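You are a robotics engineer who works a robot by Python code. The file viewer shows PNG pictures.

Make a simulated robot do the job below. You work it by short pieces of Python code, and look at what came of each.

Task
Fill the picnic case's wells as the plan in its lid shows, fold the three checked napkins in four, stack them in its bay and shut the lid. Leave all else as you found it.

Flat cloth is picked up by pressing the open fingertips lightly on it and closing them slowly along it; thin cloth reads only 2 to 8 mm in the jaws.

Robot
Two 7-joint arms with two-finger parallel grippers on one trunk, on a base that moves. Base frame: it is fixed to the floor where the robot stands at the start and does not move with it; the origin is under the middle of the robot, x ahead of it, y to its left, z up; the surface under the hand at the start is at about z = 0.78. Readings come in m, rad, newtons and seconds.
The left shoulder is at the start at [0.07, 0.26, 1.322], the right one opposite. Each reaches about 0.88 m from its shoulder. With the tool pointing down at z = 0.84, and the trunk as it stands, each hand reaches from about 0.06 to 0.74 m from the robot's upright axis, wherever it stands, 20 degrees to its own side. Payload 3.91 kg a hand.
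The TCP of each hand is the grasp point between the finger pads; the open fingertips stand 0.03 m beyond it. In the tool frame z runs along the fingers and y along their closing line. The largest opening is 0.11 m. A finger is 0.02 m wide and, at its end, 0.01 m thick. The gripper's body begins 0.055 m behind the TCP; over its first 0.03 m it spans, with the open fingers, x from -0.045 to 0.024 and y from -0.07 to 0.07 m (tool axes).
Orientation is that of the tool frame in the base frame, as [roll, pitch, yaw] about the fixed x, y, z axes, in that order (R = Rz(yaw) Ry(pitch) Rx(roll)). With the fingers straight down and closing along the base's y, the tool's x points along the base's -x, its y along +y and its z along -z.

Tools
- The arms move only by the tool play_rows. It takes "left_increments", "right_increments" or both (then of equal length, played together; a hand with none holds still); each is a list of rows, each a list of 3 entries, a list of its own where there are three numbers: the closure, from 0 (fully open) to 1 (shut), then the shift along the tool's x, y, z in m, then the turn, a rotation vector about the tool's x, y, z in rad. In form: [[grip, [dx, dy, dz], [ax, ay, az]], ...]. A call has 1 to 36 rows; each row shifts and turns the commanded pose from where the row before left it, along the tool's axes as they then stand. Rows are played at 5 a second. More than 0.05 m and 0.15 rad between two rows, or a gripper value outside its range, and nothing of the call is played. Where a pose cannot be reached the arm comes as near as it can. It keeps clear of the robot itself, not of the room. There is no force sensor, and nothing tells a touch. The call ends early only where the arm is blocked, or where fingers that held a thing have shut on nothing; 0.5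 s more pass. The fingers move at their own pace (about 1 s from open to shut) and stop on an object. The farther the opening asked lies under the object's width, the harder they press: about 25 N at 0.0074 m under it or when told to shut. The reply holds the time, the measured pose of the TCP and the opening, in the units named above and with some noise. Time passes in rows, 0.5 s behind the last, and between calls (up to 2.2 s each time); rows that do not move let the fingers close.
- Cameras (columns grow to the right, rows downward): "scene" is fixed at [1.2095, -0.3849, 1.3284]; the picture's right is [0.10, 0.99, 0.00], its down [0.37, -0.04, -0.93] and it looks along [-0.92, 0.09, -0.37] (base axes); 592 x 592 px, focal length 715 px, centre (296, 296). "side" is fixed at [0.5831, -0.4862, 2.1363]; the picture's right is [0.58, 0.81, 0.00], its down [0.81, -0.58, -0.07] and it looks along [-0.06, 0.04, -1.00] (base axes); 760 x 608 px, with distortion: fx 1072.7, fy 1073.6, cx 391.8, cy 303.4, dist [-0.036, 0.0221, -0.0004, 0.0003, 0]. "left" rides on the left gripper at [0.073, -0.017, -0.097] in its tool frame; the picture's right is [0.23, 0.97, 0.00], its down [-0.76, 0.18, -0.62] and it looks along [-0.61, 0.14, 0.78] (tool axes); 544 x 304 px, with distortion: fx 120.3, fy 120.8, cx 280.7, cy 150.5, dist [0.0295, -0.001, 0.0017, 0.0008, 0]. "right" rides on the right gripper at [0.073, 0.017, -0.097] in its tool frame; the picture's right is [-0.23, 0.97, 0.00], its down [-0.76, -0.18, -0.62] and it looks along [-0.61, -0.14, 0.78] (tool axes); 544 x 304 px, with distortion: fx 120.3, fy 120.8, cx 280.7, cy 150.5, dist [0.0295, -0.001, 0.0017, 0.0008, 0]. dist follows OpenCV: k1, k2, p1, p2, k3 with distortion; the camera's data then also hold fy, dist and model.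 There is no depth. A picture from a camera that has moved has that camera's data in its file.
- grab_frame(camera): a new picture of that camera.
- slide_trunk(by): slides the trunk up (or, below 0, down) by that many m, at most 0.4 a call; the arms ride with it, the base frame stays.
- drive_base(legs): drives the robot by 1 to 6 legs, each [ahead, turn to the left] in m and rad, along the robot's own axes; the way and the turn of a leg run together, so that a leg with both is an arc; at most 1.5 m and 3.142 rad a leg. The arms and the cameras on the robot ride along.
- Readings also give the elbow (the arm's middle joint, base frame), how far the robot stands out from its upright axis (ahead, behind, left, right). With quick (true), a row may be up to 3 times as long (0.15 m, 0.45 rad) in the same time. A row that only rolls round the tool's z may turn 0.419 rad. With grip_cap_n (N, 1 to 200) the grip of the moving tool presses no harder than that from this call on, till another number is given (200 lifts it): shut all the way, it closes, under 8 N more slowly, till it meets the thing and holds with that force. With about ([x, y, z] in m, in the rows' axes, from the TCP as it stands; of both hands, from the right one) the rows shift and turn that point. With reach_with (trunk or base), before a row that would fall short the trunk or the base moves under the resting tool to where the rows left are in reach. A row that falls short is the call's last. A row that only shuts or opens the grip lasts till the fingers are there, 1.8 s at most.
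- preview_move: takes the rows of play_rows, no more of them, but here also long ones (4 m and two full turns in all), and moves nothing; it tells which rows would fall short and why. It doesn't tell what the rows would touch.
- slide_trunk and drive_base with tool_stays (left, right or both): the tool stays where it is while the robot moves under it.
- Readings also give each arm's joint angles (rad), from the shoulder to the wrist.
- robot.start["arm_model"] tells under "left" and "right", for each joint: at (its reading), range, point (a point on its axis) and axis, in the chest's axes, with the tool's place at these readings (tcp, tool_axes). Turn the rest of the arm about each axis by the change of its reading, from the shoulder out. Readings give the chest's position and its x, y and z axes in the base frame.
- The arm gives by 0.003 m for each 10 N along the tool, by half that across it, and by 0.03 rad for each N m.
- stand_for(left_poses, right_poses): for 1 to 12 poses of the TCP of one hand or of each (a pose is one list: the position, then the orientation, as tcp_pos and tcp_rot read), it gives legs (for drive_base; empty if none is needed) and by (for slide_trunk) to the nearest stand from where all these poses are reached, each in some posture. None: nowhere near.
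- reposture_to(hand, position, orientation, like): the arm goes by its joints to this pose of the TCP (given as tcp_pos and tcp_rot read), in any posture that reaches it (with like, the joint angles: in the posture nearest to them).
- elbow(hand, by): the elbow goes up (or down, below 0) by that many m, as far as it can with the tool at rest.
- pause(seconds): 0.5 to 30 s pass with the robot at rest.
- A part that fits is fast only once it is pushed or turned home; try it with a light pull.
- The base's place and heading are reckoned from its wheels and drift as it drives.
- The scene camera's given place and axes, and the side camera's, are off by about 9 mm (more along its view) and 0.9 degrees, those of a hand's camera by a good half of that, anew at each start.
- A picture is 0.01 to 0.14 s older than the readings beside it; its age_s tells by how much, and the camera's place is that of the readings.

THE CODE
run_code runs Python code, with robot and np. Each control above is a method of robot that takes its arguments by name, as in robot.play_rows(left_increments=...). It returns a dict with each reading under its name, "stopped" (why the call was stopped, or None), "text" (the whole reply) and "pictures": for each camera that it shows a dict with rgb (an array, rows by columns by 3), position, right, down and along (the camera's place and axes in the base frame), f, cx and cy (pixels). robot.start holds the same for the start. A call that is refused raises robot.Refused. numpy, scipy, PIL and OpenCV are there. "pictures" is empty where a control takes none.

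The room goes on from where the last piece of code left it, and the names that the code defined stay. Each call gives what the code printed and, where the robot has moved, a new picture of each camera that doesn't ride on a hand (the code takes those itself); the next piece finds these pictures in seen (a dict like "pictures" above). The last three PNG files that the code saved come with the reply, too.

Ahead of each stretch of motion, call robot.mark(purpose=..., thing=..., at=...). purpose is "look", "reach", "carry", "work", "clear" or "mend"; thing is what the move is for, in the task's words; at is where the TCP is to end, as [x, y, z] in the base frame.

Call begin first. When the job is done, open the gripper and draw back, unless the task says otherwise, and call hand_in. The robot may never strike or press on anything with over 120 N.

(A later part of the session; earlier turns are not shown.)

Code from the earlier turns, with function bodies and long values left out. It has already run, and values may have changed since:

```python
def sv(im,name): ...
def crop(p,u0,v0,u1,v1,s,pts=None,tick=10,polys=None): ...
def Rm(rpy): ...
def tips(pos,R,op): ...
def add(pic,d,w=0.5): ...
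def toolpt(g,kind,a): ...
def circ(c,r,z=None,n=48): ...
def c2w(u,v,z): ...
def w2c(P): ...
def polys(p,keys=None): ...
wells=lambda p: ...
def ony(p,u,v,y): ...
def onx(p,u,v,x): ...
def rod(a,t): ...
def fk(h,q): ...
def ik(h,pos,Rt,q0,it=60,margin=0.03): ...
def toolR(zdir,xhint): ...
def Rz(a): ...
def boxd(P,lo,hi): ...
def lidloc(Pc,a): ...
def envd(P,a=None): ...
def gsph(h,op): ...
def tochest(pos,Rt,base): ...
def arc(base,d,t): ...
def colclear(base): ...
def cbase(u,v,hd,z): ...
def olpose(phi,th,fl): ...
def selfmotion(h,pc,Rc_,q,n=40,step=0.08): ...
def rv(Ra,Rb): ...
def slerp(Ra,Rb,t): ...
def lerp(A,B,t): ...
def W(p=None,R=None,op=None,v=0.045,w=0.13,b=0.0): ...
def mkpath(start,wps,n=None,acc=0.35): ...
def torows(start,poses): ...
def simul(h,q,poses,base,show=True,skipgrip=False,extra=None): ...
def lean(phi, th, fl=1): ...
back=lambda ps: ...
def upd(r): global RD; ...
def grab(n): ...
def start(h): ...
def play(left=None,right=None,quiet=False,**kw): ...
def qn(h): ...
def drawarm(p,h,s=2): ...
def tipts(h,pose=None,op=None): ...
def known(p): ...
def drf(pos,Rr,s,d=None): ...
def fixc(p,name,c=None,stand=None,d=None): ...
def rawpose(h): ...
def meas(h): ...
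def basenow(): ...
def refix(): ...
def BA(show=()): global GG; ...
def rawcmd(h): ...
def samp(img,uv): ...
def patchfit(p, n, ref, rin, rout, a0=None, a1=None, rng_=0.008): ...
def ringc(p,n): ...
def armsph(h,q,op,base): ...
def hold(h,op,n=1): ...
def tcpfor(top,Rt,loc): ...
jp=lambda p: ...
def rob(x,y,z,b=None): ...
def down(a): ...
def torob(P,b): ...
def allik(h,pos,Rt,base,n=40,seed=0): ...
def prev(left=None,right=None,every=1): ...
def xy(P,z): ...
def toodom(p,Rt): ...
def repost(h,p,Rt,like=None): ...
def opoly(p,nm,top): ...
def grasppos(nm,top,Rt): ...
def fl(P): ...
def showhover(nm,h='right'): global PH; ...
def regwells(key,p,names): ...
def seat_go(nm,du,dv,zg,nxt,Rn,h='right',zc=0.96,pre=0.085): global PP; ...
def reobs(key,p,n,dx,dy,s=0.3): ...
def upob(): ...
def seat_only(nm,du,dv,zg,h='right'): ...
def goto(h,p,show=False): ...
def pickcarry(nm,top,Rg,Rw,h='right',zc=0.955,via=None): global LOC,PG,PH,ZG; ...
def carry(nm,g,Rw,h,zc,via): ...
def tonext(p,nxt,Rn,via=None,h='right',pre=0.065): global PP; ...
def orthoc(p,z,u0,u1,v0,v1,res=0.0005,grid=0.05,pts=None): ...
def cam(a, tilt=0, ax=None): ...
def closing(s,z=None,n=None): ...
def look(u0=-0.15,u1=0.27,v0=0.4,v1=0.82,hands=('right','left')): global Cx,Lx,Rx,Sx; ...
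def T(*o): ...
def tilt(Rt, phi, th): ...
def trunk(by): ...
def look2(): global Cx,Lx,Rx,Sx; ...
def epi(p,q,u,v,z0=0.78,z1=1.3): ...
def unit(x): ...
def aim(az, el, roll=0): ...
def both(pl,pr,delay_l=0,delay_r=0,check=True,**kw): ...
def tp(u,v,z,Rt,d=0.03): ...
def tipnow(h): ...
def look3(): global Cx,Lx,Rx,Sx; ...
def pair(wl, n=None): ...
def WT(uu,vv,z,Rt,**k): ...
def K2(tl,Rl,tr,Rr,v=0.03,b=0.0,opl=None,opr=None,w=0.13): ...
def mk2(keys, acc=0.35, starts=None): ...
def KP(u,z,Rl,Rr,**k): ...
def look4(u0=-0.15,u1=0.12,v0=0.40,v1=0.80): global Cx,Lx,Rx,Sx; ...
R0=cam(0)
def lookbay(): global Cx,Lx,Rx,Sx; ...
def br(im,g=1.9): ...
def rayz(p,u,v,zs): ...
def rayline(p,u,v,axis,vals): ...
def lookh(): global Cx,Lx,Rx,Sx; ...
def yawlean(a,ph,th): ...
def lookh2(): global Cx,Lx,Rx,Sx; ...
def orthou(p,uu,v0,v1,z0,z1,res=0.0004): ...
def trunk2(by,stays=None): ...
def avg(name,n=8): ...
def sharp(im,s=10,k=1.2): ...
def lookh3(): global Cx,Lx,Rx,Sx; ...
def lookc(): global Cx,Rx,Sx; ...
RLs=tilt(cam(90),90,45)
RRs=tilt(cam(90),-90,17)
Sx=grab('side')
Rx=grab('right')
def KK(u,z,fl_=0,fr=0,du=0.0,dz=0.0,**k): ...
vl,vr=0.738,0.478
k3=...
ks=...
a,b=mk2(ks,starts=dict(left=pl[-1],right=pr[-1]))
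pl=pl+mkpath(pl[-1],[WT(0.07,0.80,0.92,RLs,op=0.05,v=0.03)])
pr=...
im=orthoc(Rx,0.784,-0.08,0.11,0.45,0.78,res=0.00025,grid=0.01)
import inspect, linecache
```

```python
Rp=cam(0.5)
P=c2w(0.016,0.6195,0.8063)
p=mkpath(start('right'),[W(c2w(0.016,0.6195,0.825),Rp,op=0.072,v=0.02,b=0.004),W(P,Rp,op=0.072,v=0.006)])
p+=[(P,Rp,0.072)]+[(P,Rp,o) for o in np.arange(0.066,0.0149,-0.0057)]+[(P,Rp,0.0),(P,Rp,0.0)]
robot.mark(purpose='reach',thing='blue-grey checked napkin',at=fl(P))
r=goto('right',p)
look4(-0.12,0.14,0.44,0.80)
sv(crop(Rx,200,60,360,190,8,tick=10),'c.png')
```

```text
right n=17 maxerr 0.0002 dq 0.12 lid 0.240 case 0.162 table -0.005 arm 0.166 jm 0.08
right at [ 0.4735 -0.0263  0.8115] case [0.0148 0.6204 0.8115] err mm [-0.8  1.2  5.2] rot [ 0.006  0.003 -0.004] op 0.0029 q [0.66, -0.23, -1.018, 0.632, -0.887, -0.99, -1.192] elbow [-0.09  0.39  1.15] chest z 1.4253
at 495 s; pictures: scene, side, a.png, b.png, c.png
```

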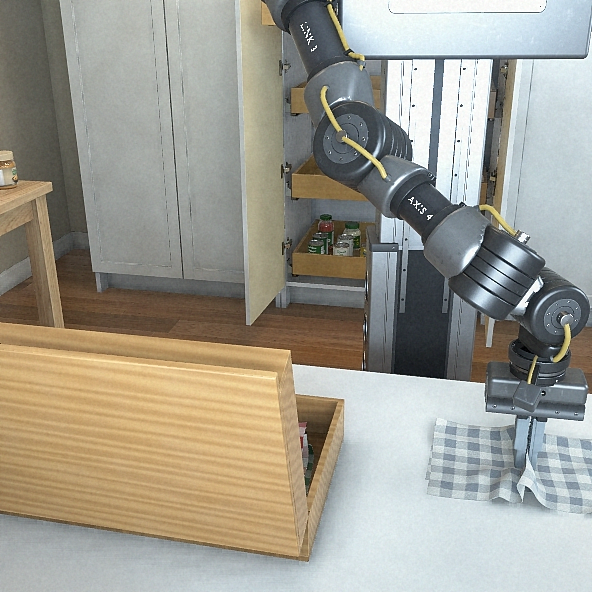

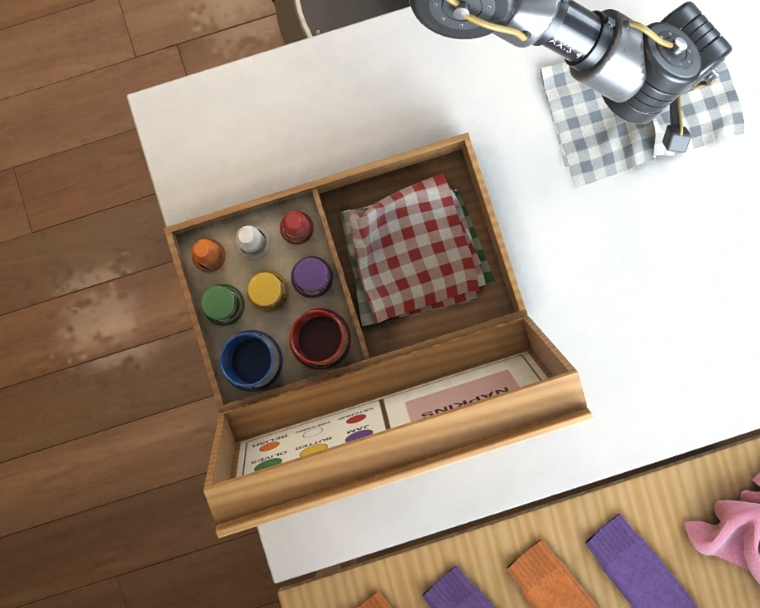

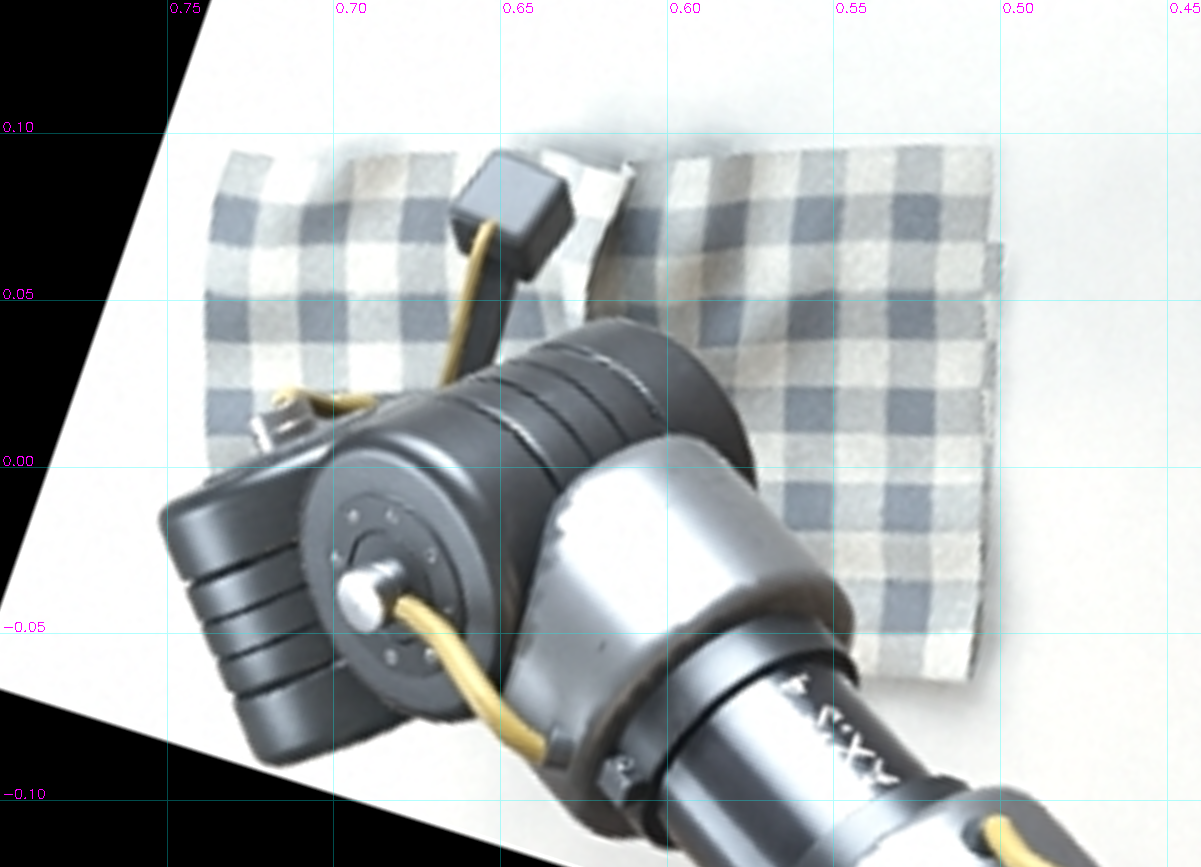

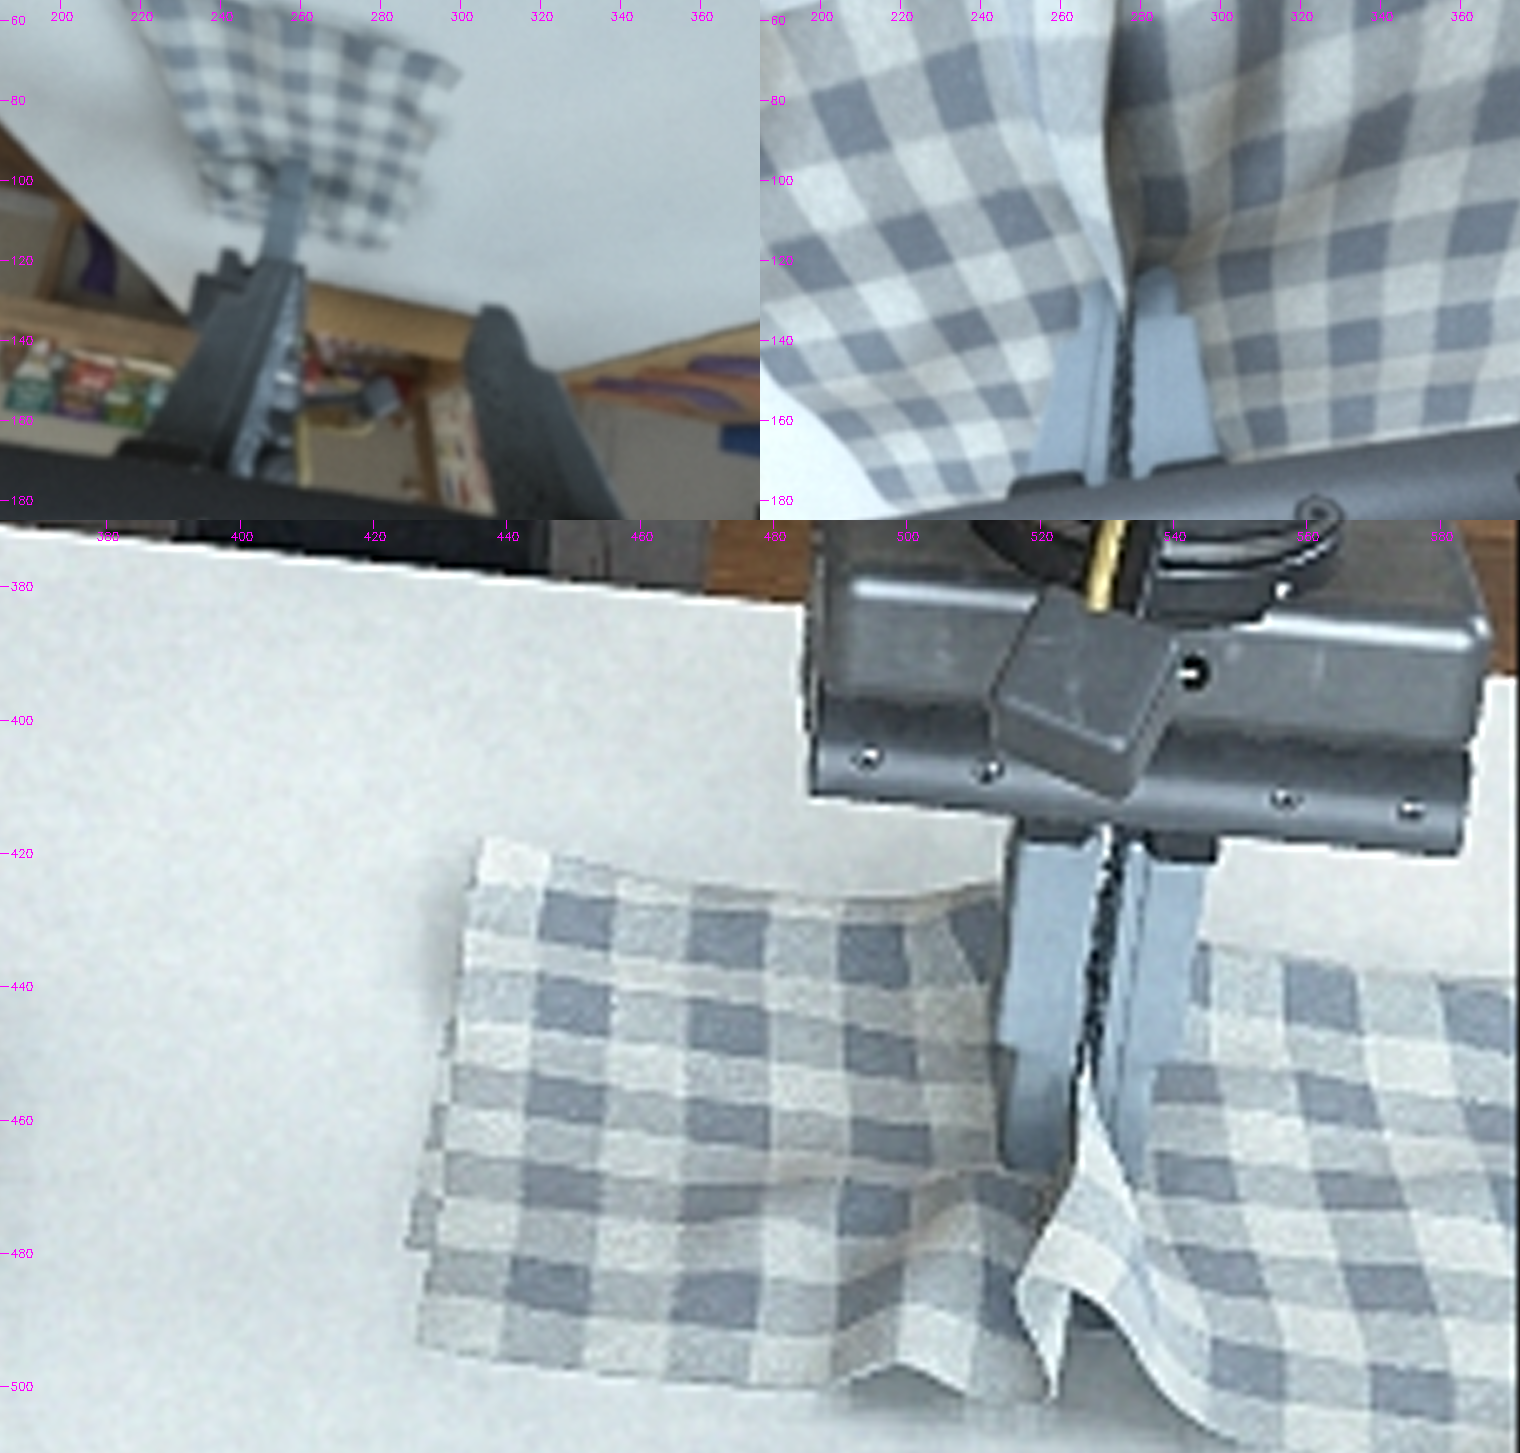

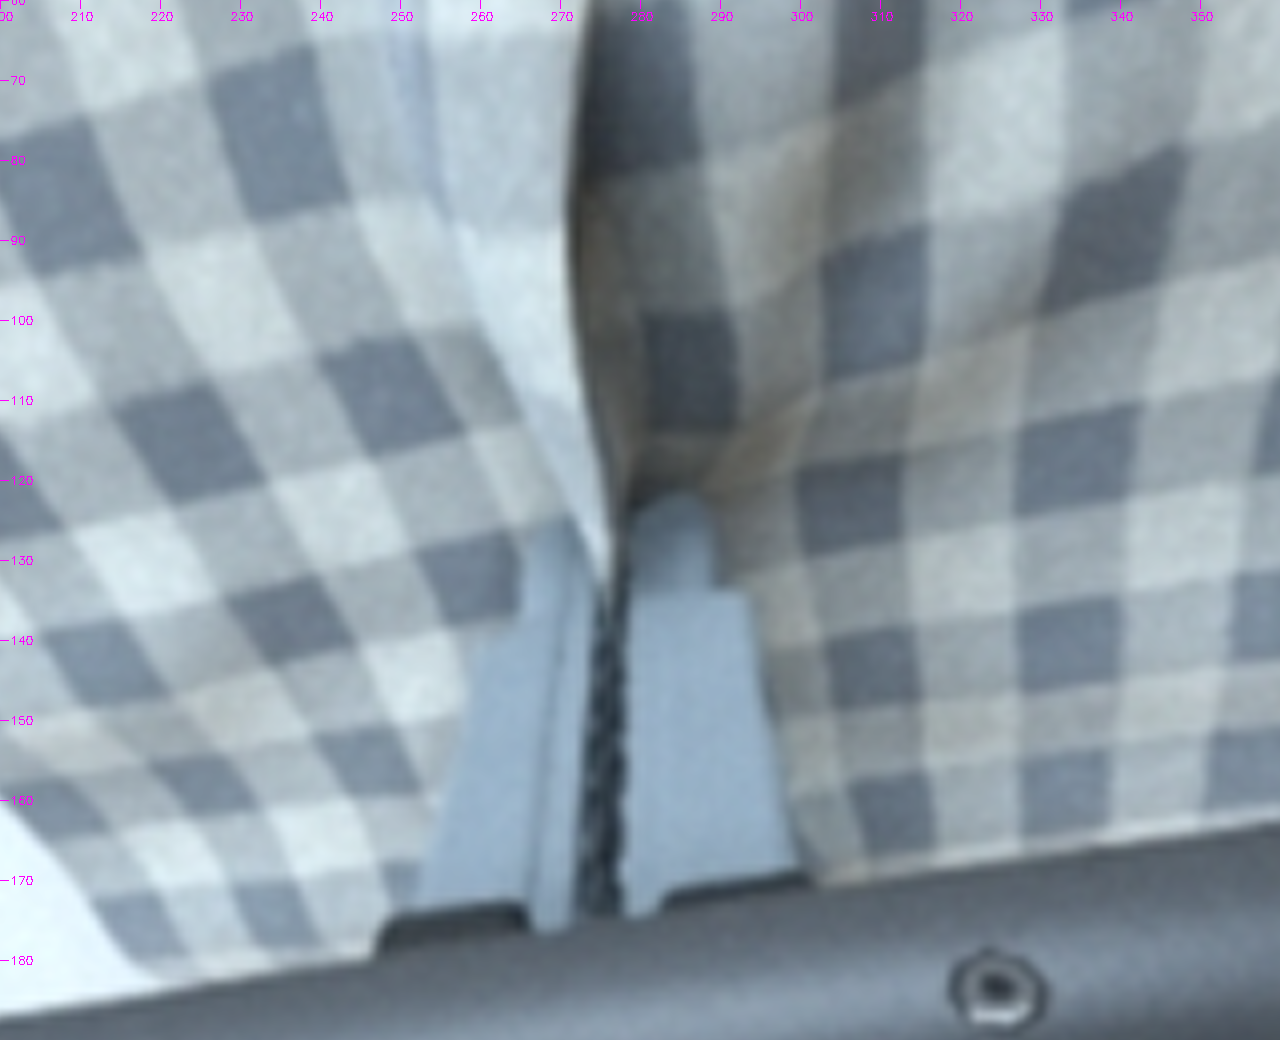

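```python
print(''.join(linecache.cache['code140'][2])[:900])
p=mkpath(start('right'),[W(c2w(0.020,0.6195,0.86),R0,op=0.0,v=0.014,b=0.02),W(c2w(0.048,0.605,0.955),R0,op=0.0,v=0.02,b=0.03),W(c2w(0.095,0.50,0.985),R0,op=0.0,v=0.022)])
robot.mark(purpose='carry',thing='blue-grey checked napkin',at=fl(p[-1][0]))
r=goto('right',p)
Sx=grab('side'); Cx=grab('scene'); Lx=grab('left'); Rx=grab('right')
sv(crop(Cx,330,270,530,520,5,tick=20),'a.png'); sv(np.hstack([crop(Lx,185,25,375,185,4,tick=20),crop(Rx,185,25,375,185,4,tick=20)]),'b.png')
```

```text
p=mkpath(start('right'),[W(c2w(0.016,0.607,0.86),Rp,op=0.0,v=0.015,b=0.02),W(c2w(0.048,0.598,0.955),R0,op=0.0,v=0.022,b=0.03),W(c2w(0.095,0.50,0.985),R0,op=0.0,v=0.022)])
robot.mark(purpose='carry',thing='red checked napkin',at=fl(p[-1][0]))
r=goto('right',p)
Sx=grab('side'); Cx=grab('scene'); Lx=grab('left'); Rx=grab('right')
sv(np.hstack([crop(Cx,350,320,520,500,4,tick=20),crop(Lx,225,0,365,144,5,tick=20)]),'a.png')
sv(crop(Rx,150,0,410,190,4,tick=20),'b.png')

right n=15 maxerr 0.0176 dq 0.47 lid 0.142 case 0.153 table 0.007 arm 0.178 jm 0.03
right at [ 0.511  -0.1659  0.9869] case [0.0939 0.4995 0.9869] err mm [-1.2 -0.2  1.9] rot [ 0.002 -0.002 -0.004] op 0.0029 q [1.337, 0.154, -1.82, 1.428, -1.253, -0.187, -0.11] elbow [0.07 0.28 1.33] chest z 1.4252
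at 499 s; pictures: scene, side, a.png, b.png
```

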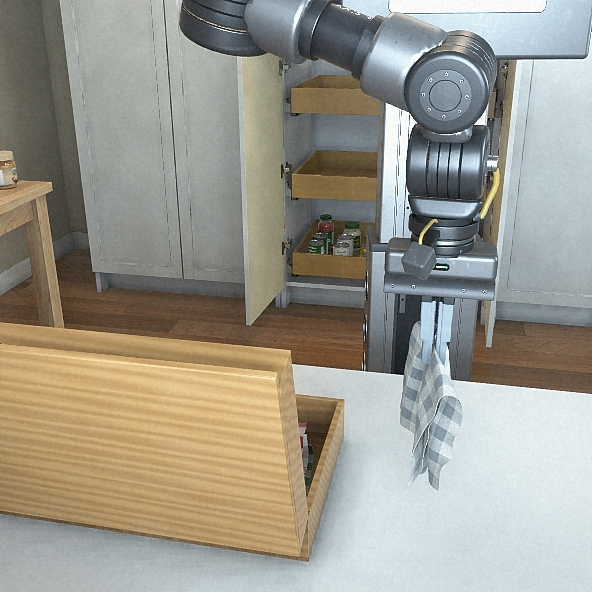

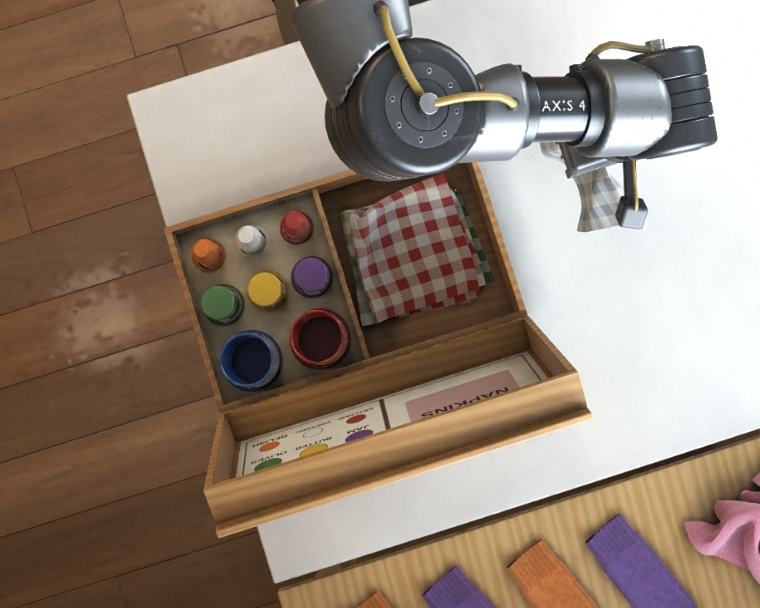

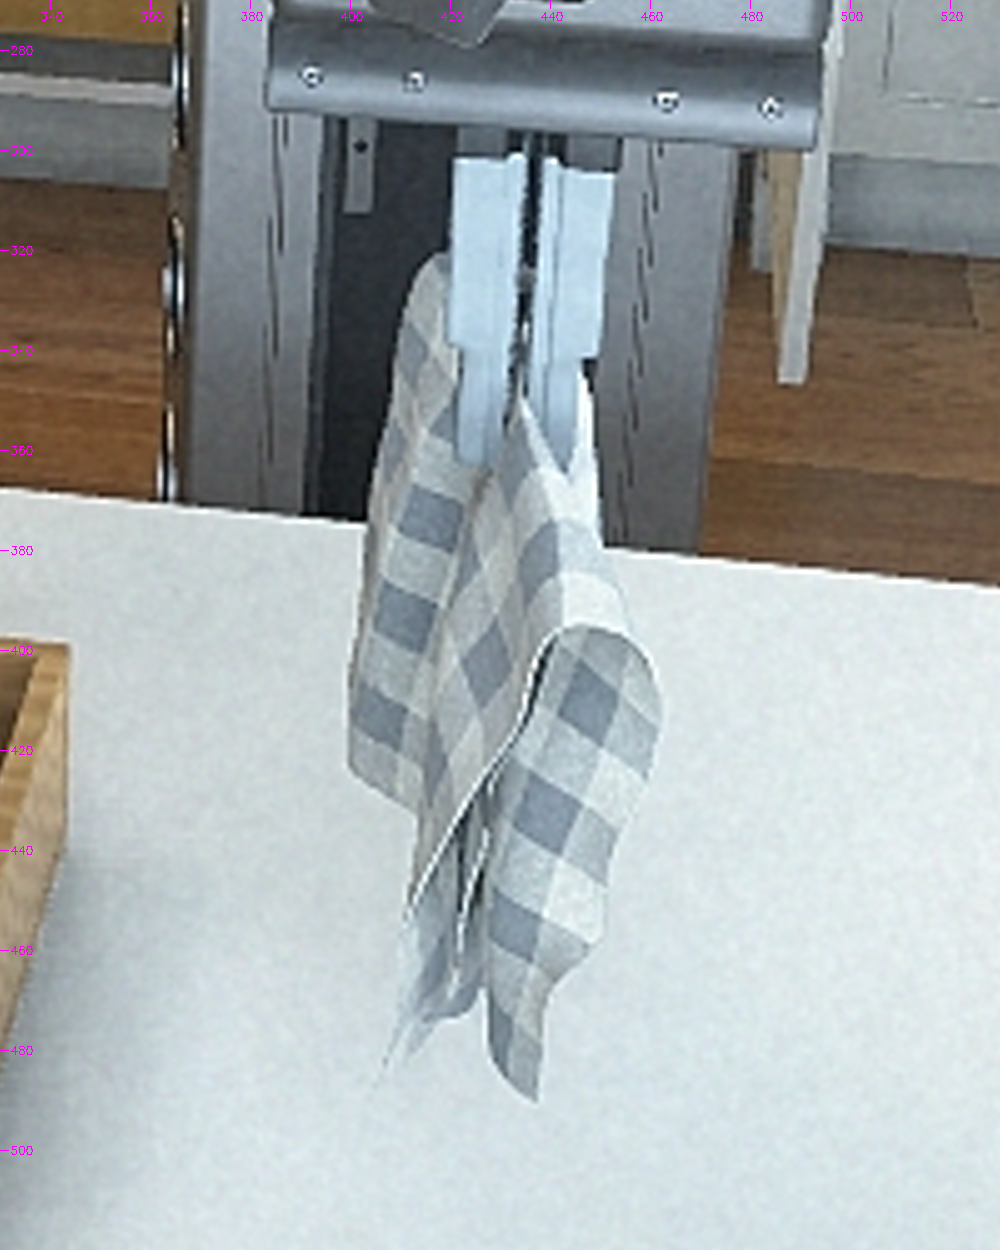

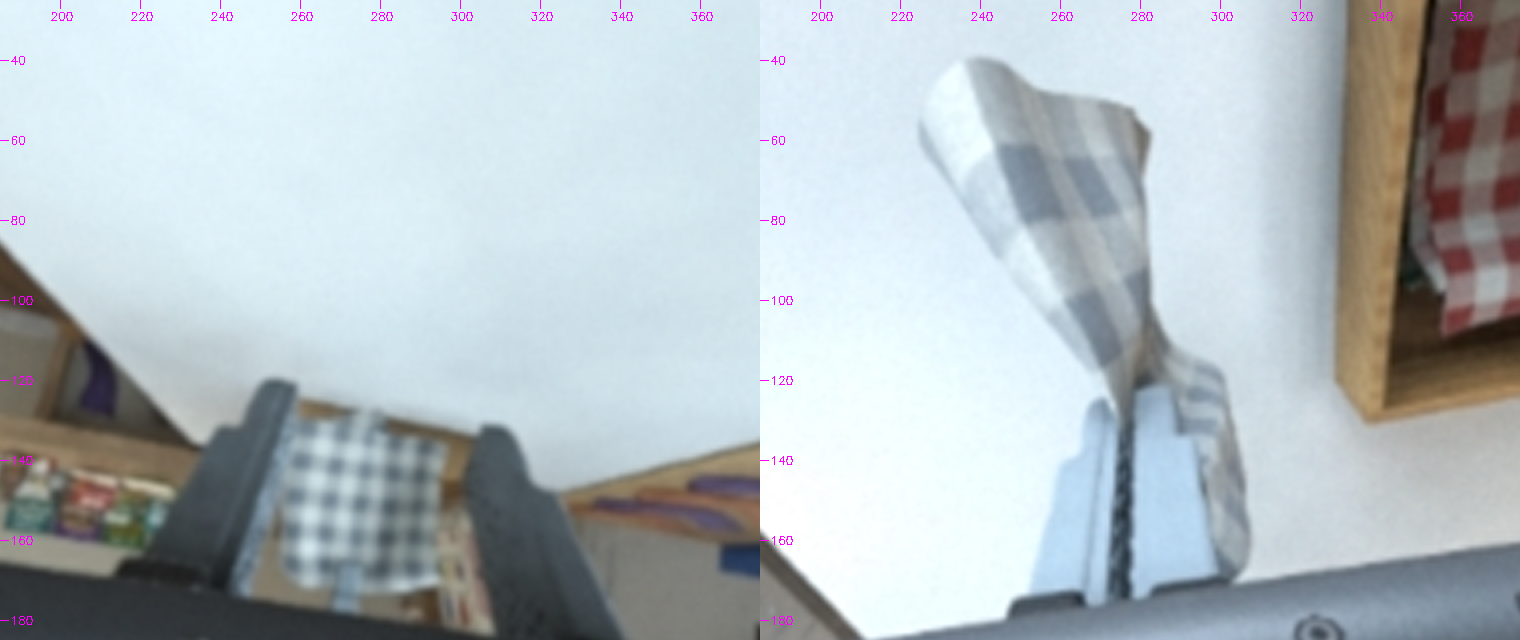

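```python
p=mkpath(start('right'),[WT(0.110,0.425,0.930,R0,op=0.0,v=0.022,b=0.02),WT(0.114,0.375,0.890,R0,op=0.0,v=0.02,b=0.02),WT(0.114,0.30,0.853,R0,op=0.0,v=0.018,b=0.015),WT(0.114,0.264,0.832,R0,op=0.0,v=0.014,b=0.01),WT(0.114,0.238,0.821,R0,op=0.0,v=0.01)])
robot.mark(purpose='carry',thing='blue-grey checked napkin',at=fl(p[-1][0]))
r=goto('right',p)
lookbay()
```

```text
right n=18 maxerr 0.0002 dq 0.05 lid 0.053 case -0.019 table 0.040 arm 0.114 jm 0.23
right at [ 0.4484 -0.4212  0.8526] case [0.1137 0.2373 0.8526] err mm [-0.5 -0.5  1.6] rot [ 0.004 -0.004 -0.004] op 0.0029 q [1.126, 0.646, -1.974, 1.354, -0.84, -0.208, -0.677] elbow [0.02 0.09 1.28] chest z 1.425
at 503 s; pictures: scene, side, a.png, b.png
```

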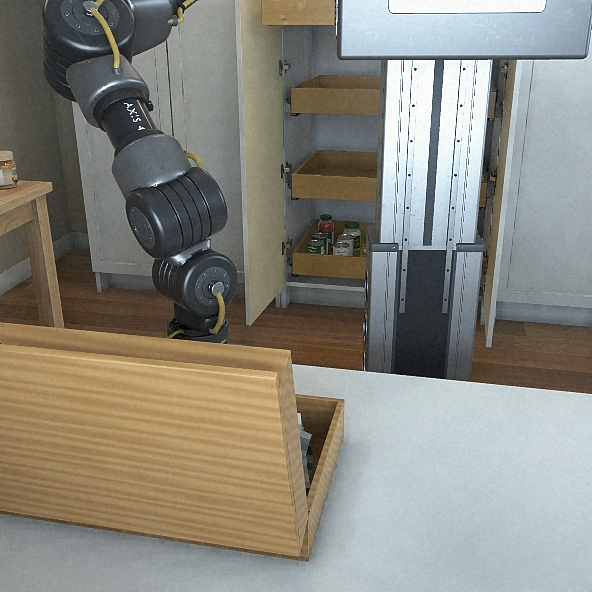

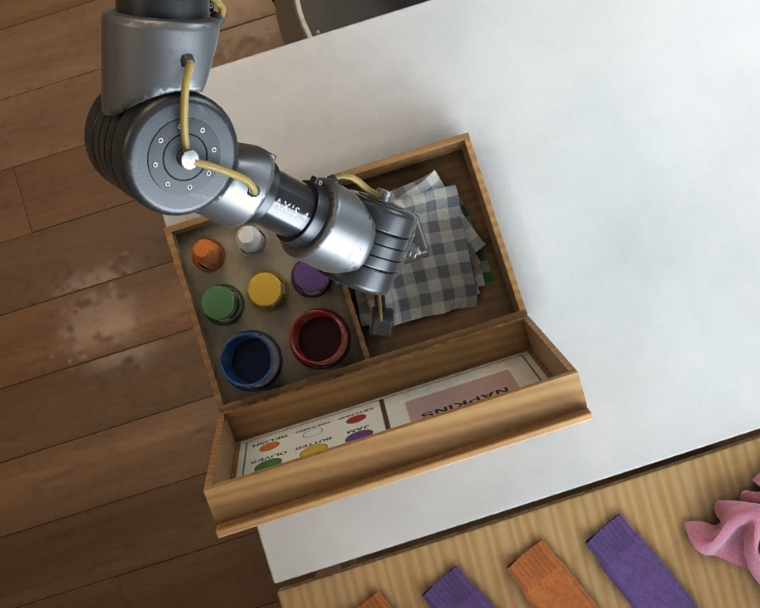

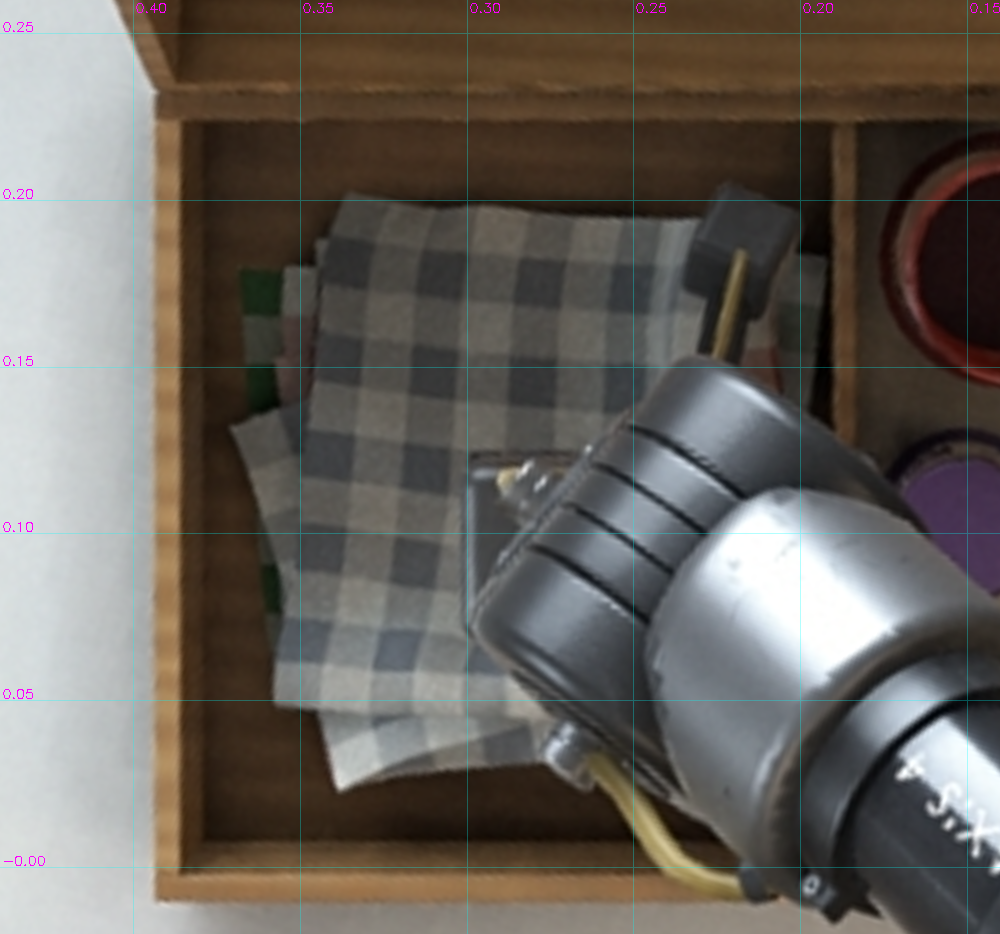

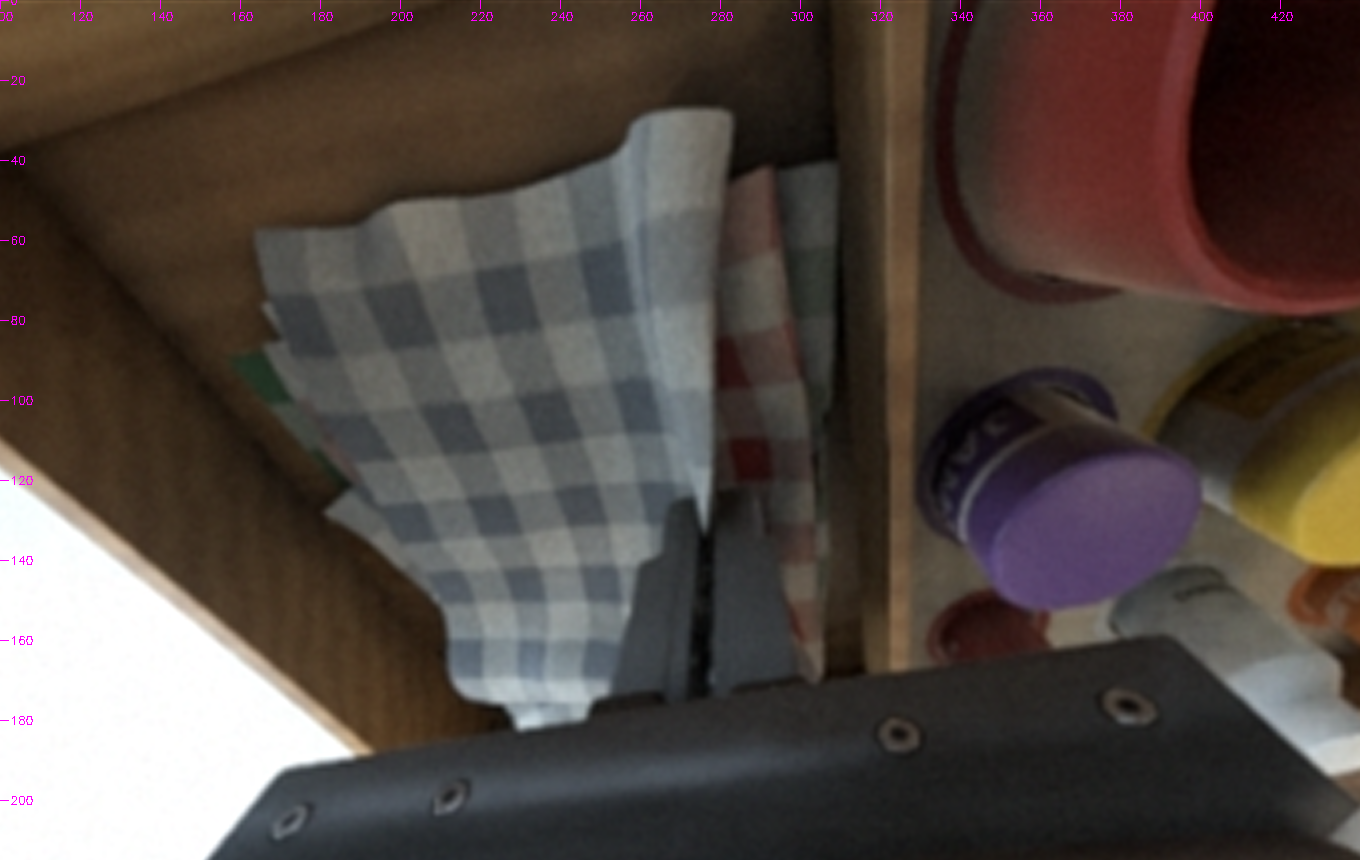

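```python
Sx=avg('side',6); Rx=avg('right',6); Cx=avg('scene',4); Lx=avg('left',3)
sv(br(orthoc(Sx,0.805,0.0,0.23,0.22,0.40,res=0.0002,grid=0.02),0.6),'a.png')
sv(br(crop(Rx,140,15,320,195,7,tick=10),0.6),'b.png')
sv(br(crop(Cx,285,395,345,505,9,tick=10),0.7),'c.png')
```

```text
at 503 s; pictures: a.png, b.png, c.png
```

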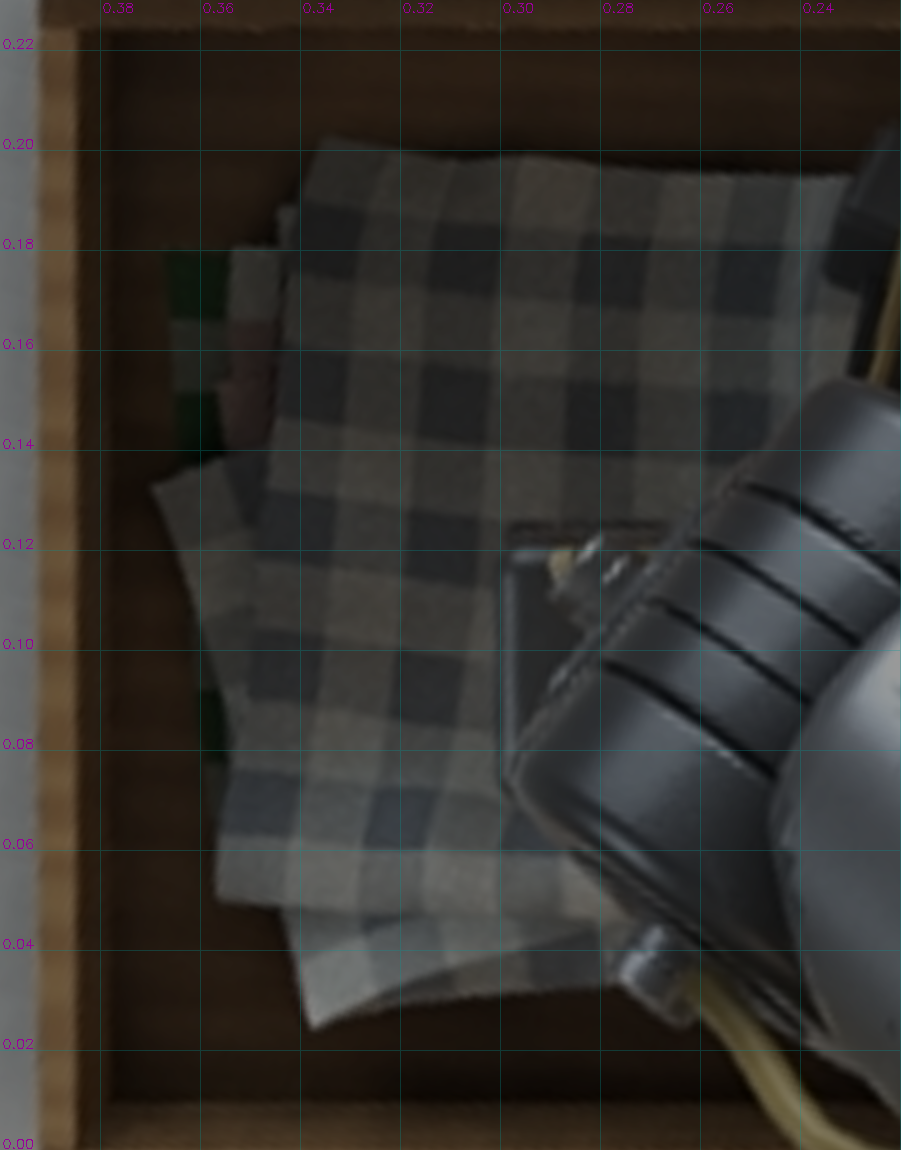

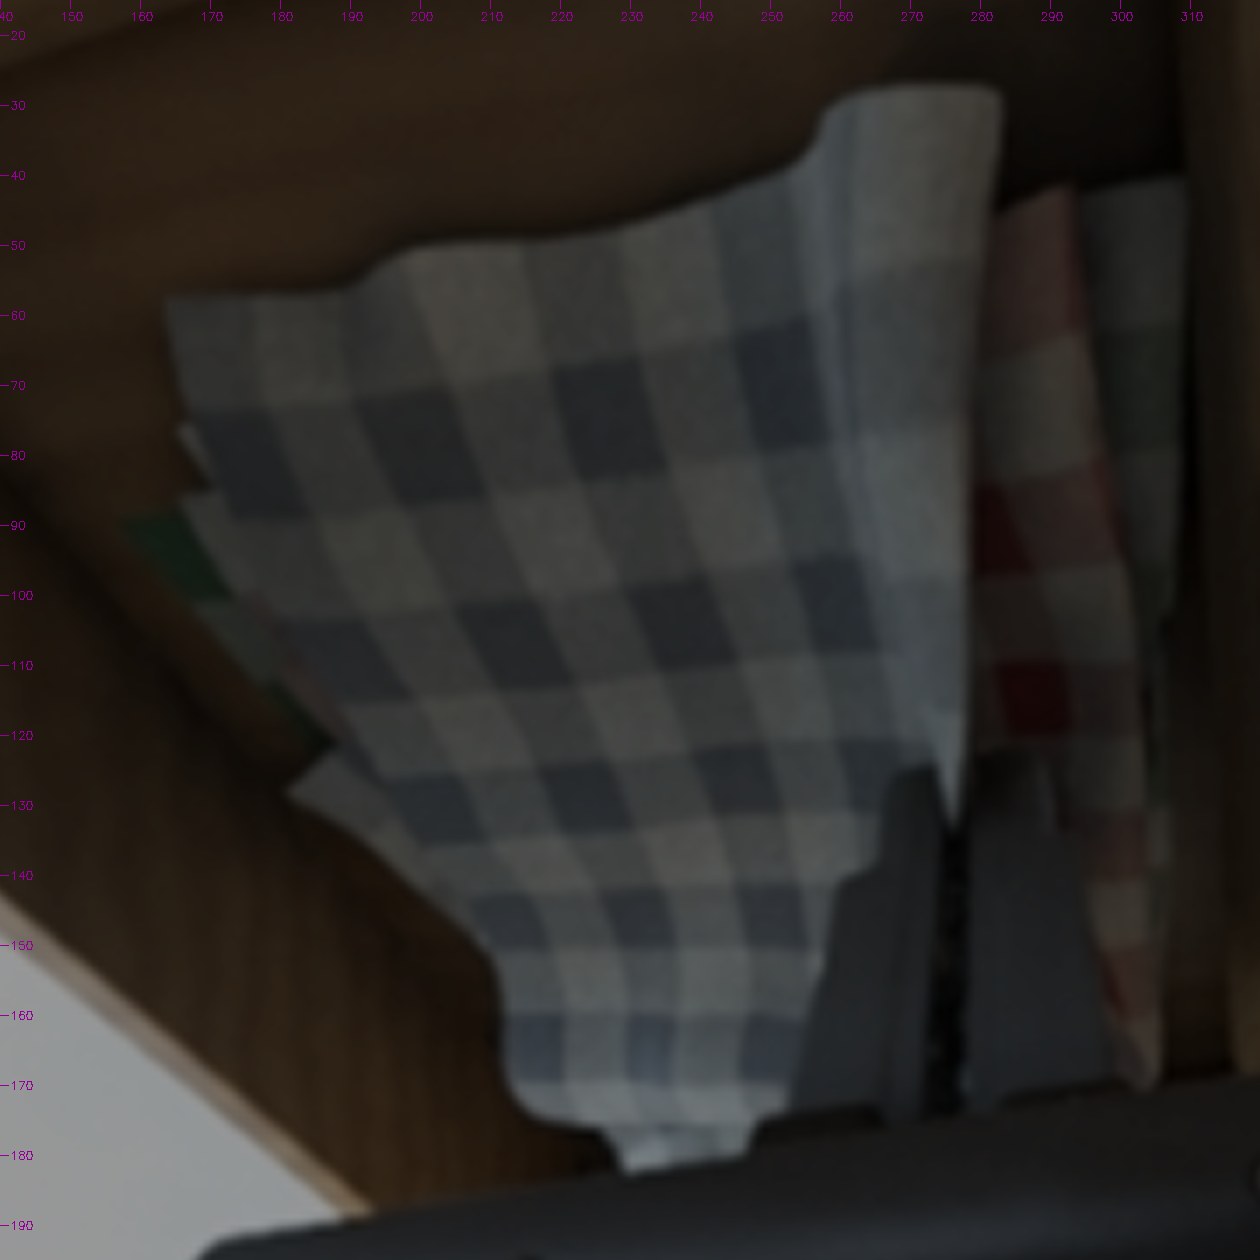

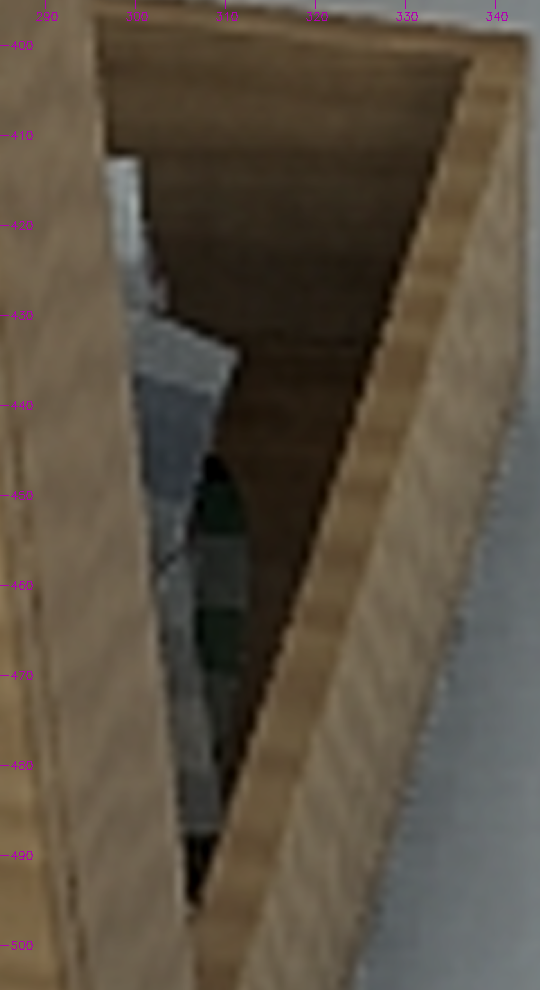

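```python
p=mkpath(start('right'),[WT(0.110,0.265,0.868,R0,op=0.0,v=0.014,b=0.02),WT(0.092,0.305,0.918,R0,op=0.0,v=0.016,b=0.02),WT(0.066,0.33,0.955,R0,op=0.0,v=0.016,b=0.02),WT(0.064,0.355,0.997,R0,op=0.0,v=0.016,b=0.02),WT(0.105,0.475,0.997,R0,op=0.0,v=0.018)])
robot.mark(purpose='mend',thing='blue-grey checked napkin',at=fl(p[-1][0]))
r=goto('right',p)
def lookh4():
    global Sx,Cx,Lx,Rx
    Sx=avg('side',3); Cx=avg('scene',3); Lx=avg('left',6); Rx=avg('right',3)
    sv(np.hstack([crop(Cx,350,260,480,480,5,tick=20),crop(Sx,510,130,647,267,8,tick=20)[:1100] if False else np.pad(crop(Sx,510,130,647,267,8,tick=20),((0,4),(0,0),(0,0)))]),'a.png')
    sv(np.hstack([crop(Lx,235,115,315,195,10,tick=10),crop(Rx,200,0,360,200,4,tick=20)]),'b.png')
lookh4()
```

```text
right n=22 maxerr 0.0000 dq 0.06 lid 0.057 case -0.009 table 0.050 arm 0.119 jm 0.18
right at [ 0.5131 -0.193   1.0293] case [0.1043 0.4744 1.0293] err mm [-0.9 -0.4  2.3] rot [ 0.002 -0.002 -0.004] op 0.0029 q [1.459, 0.222, -1.874, 1.555, -1.239, -0.101, -0.049] elbow [0.08 0.25 1.38] chest z 1.4256
at 508 s; pictures: scene, side, a.png, b.png
```

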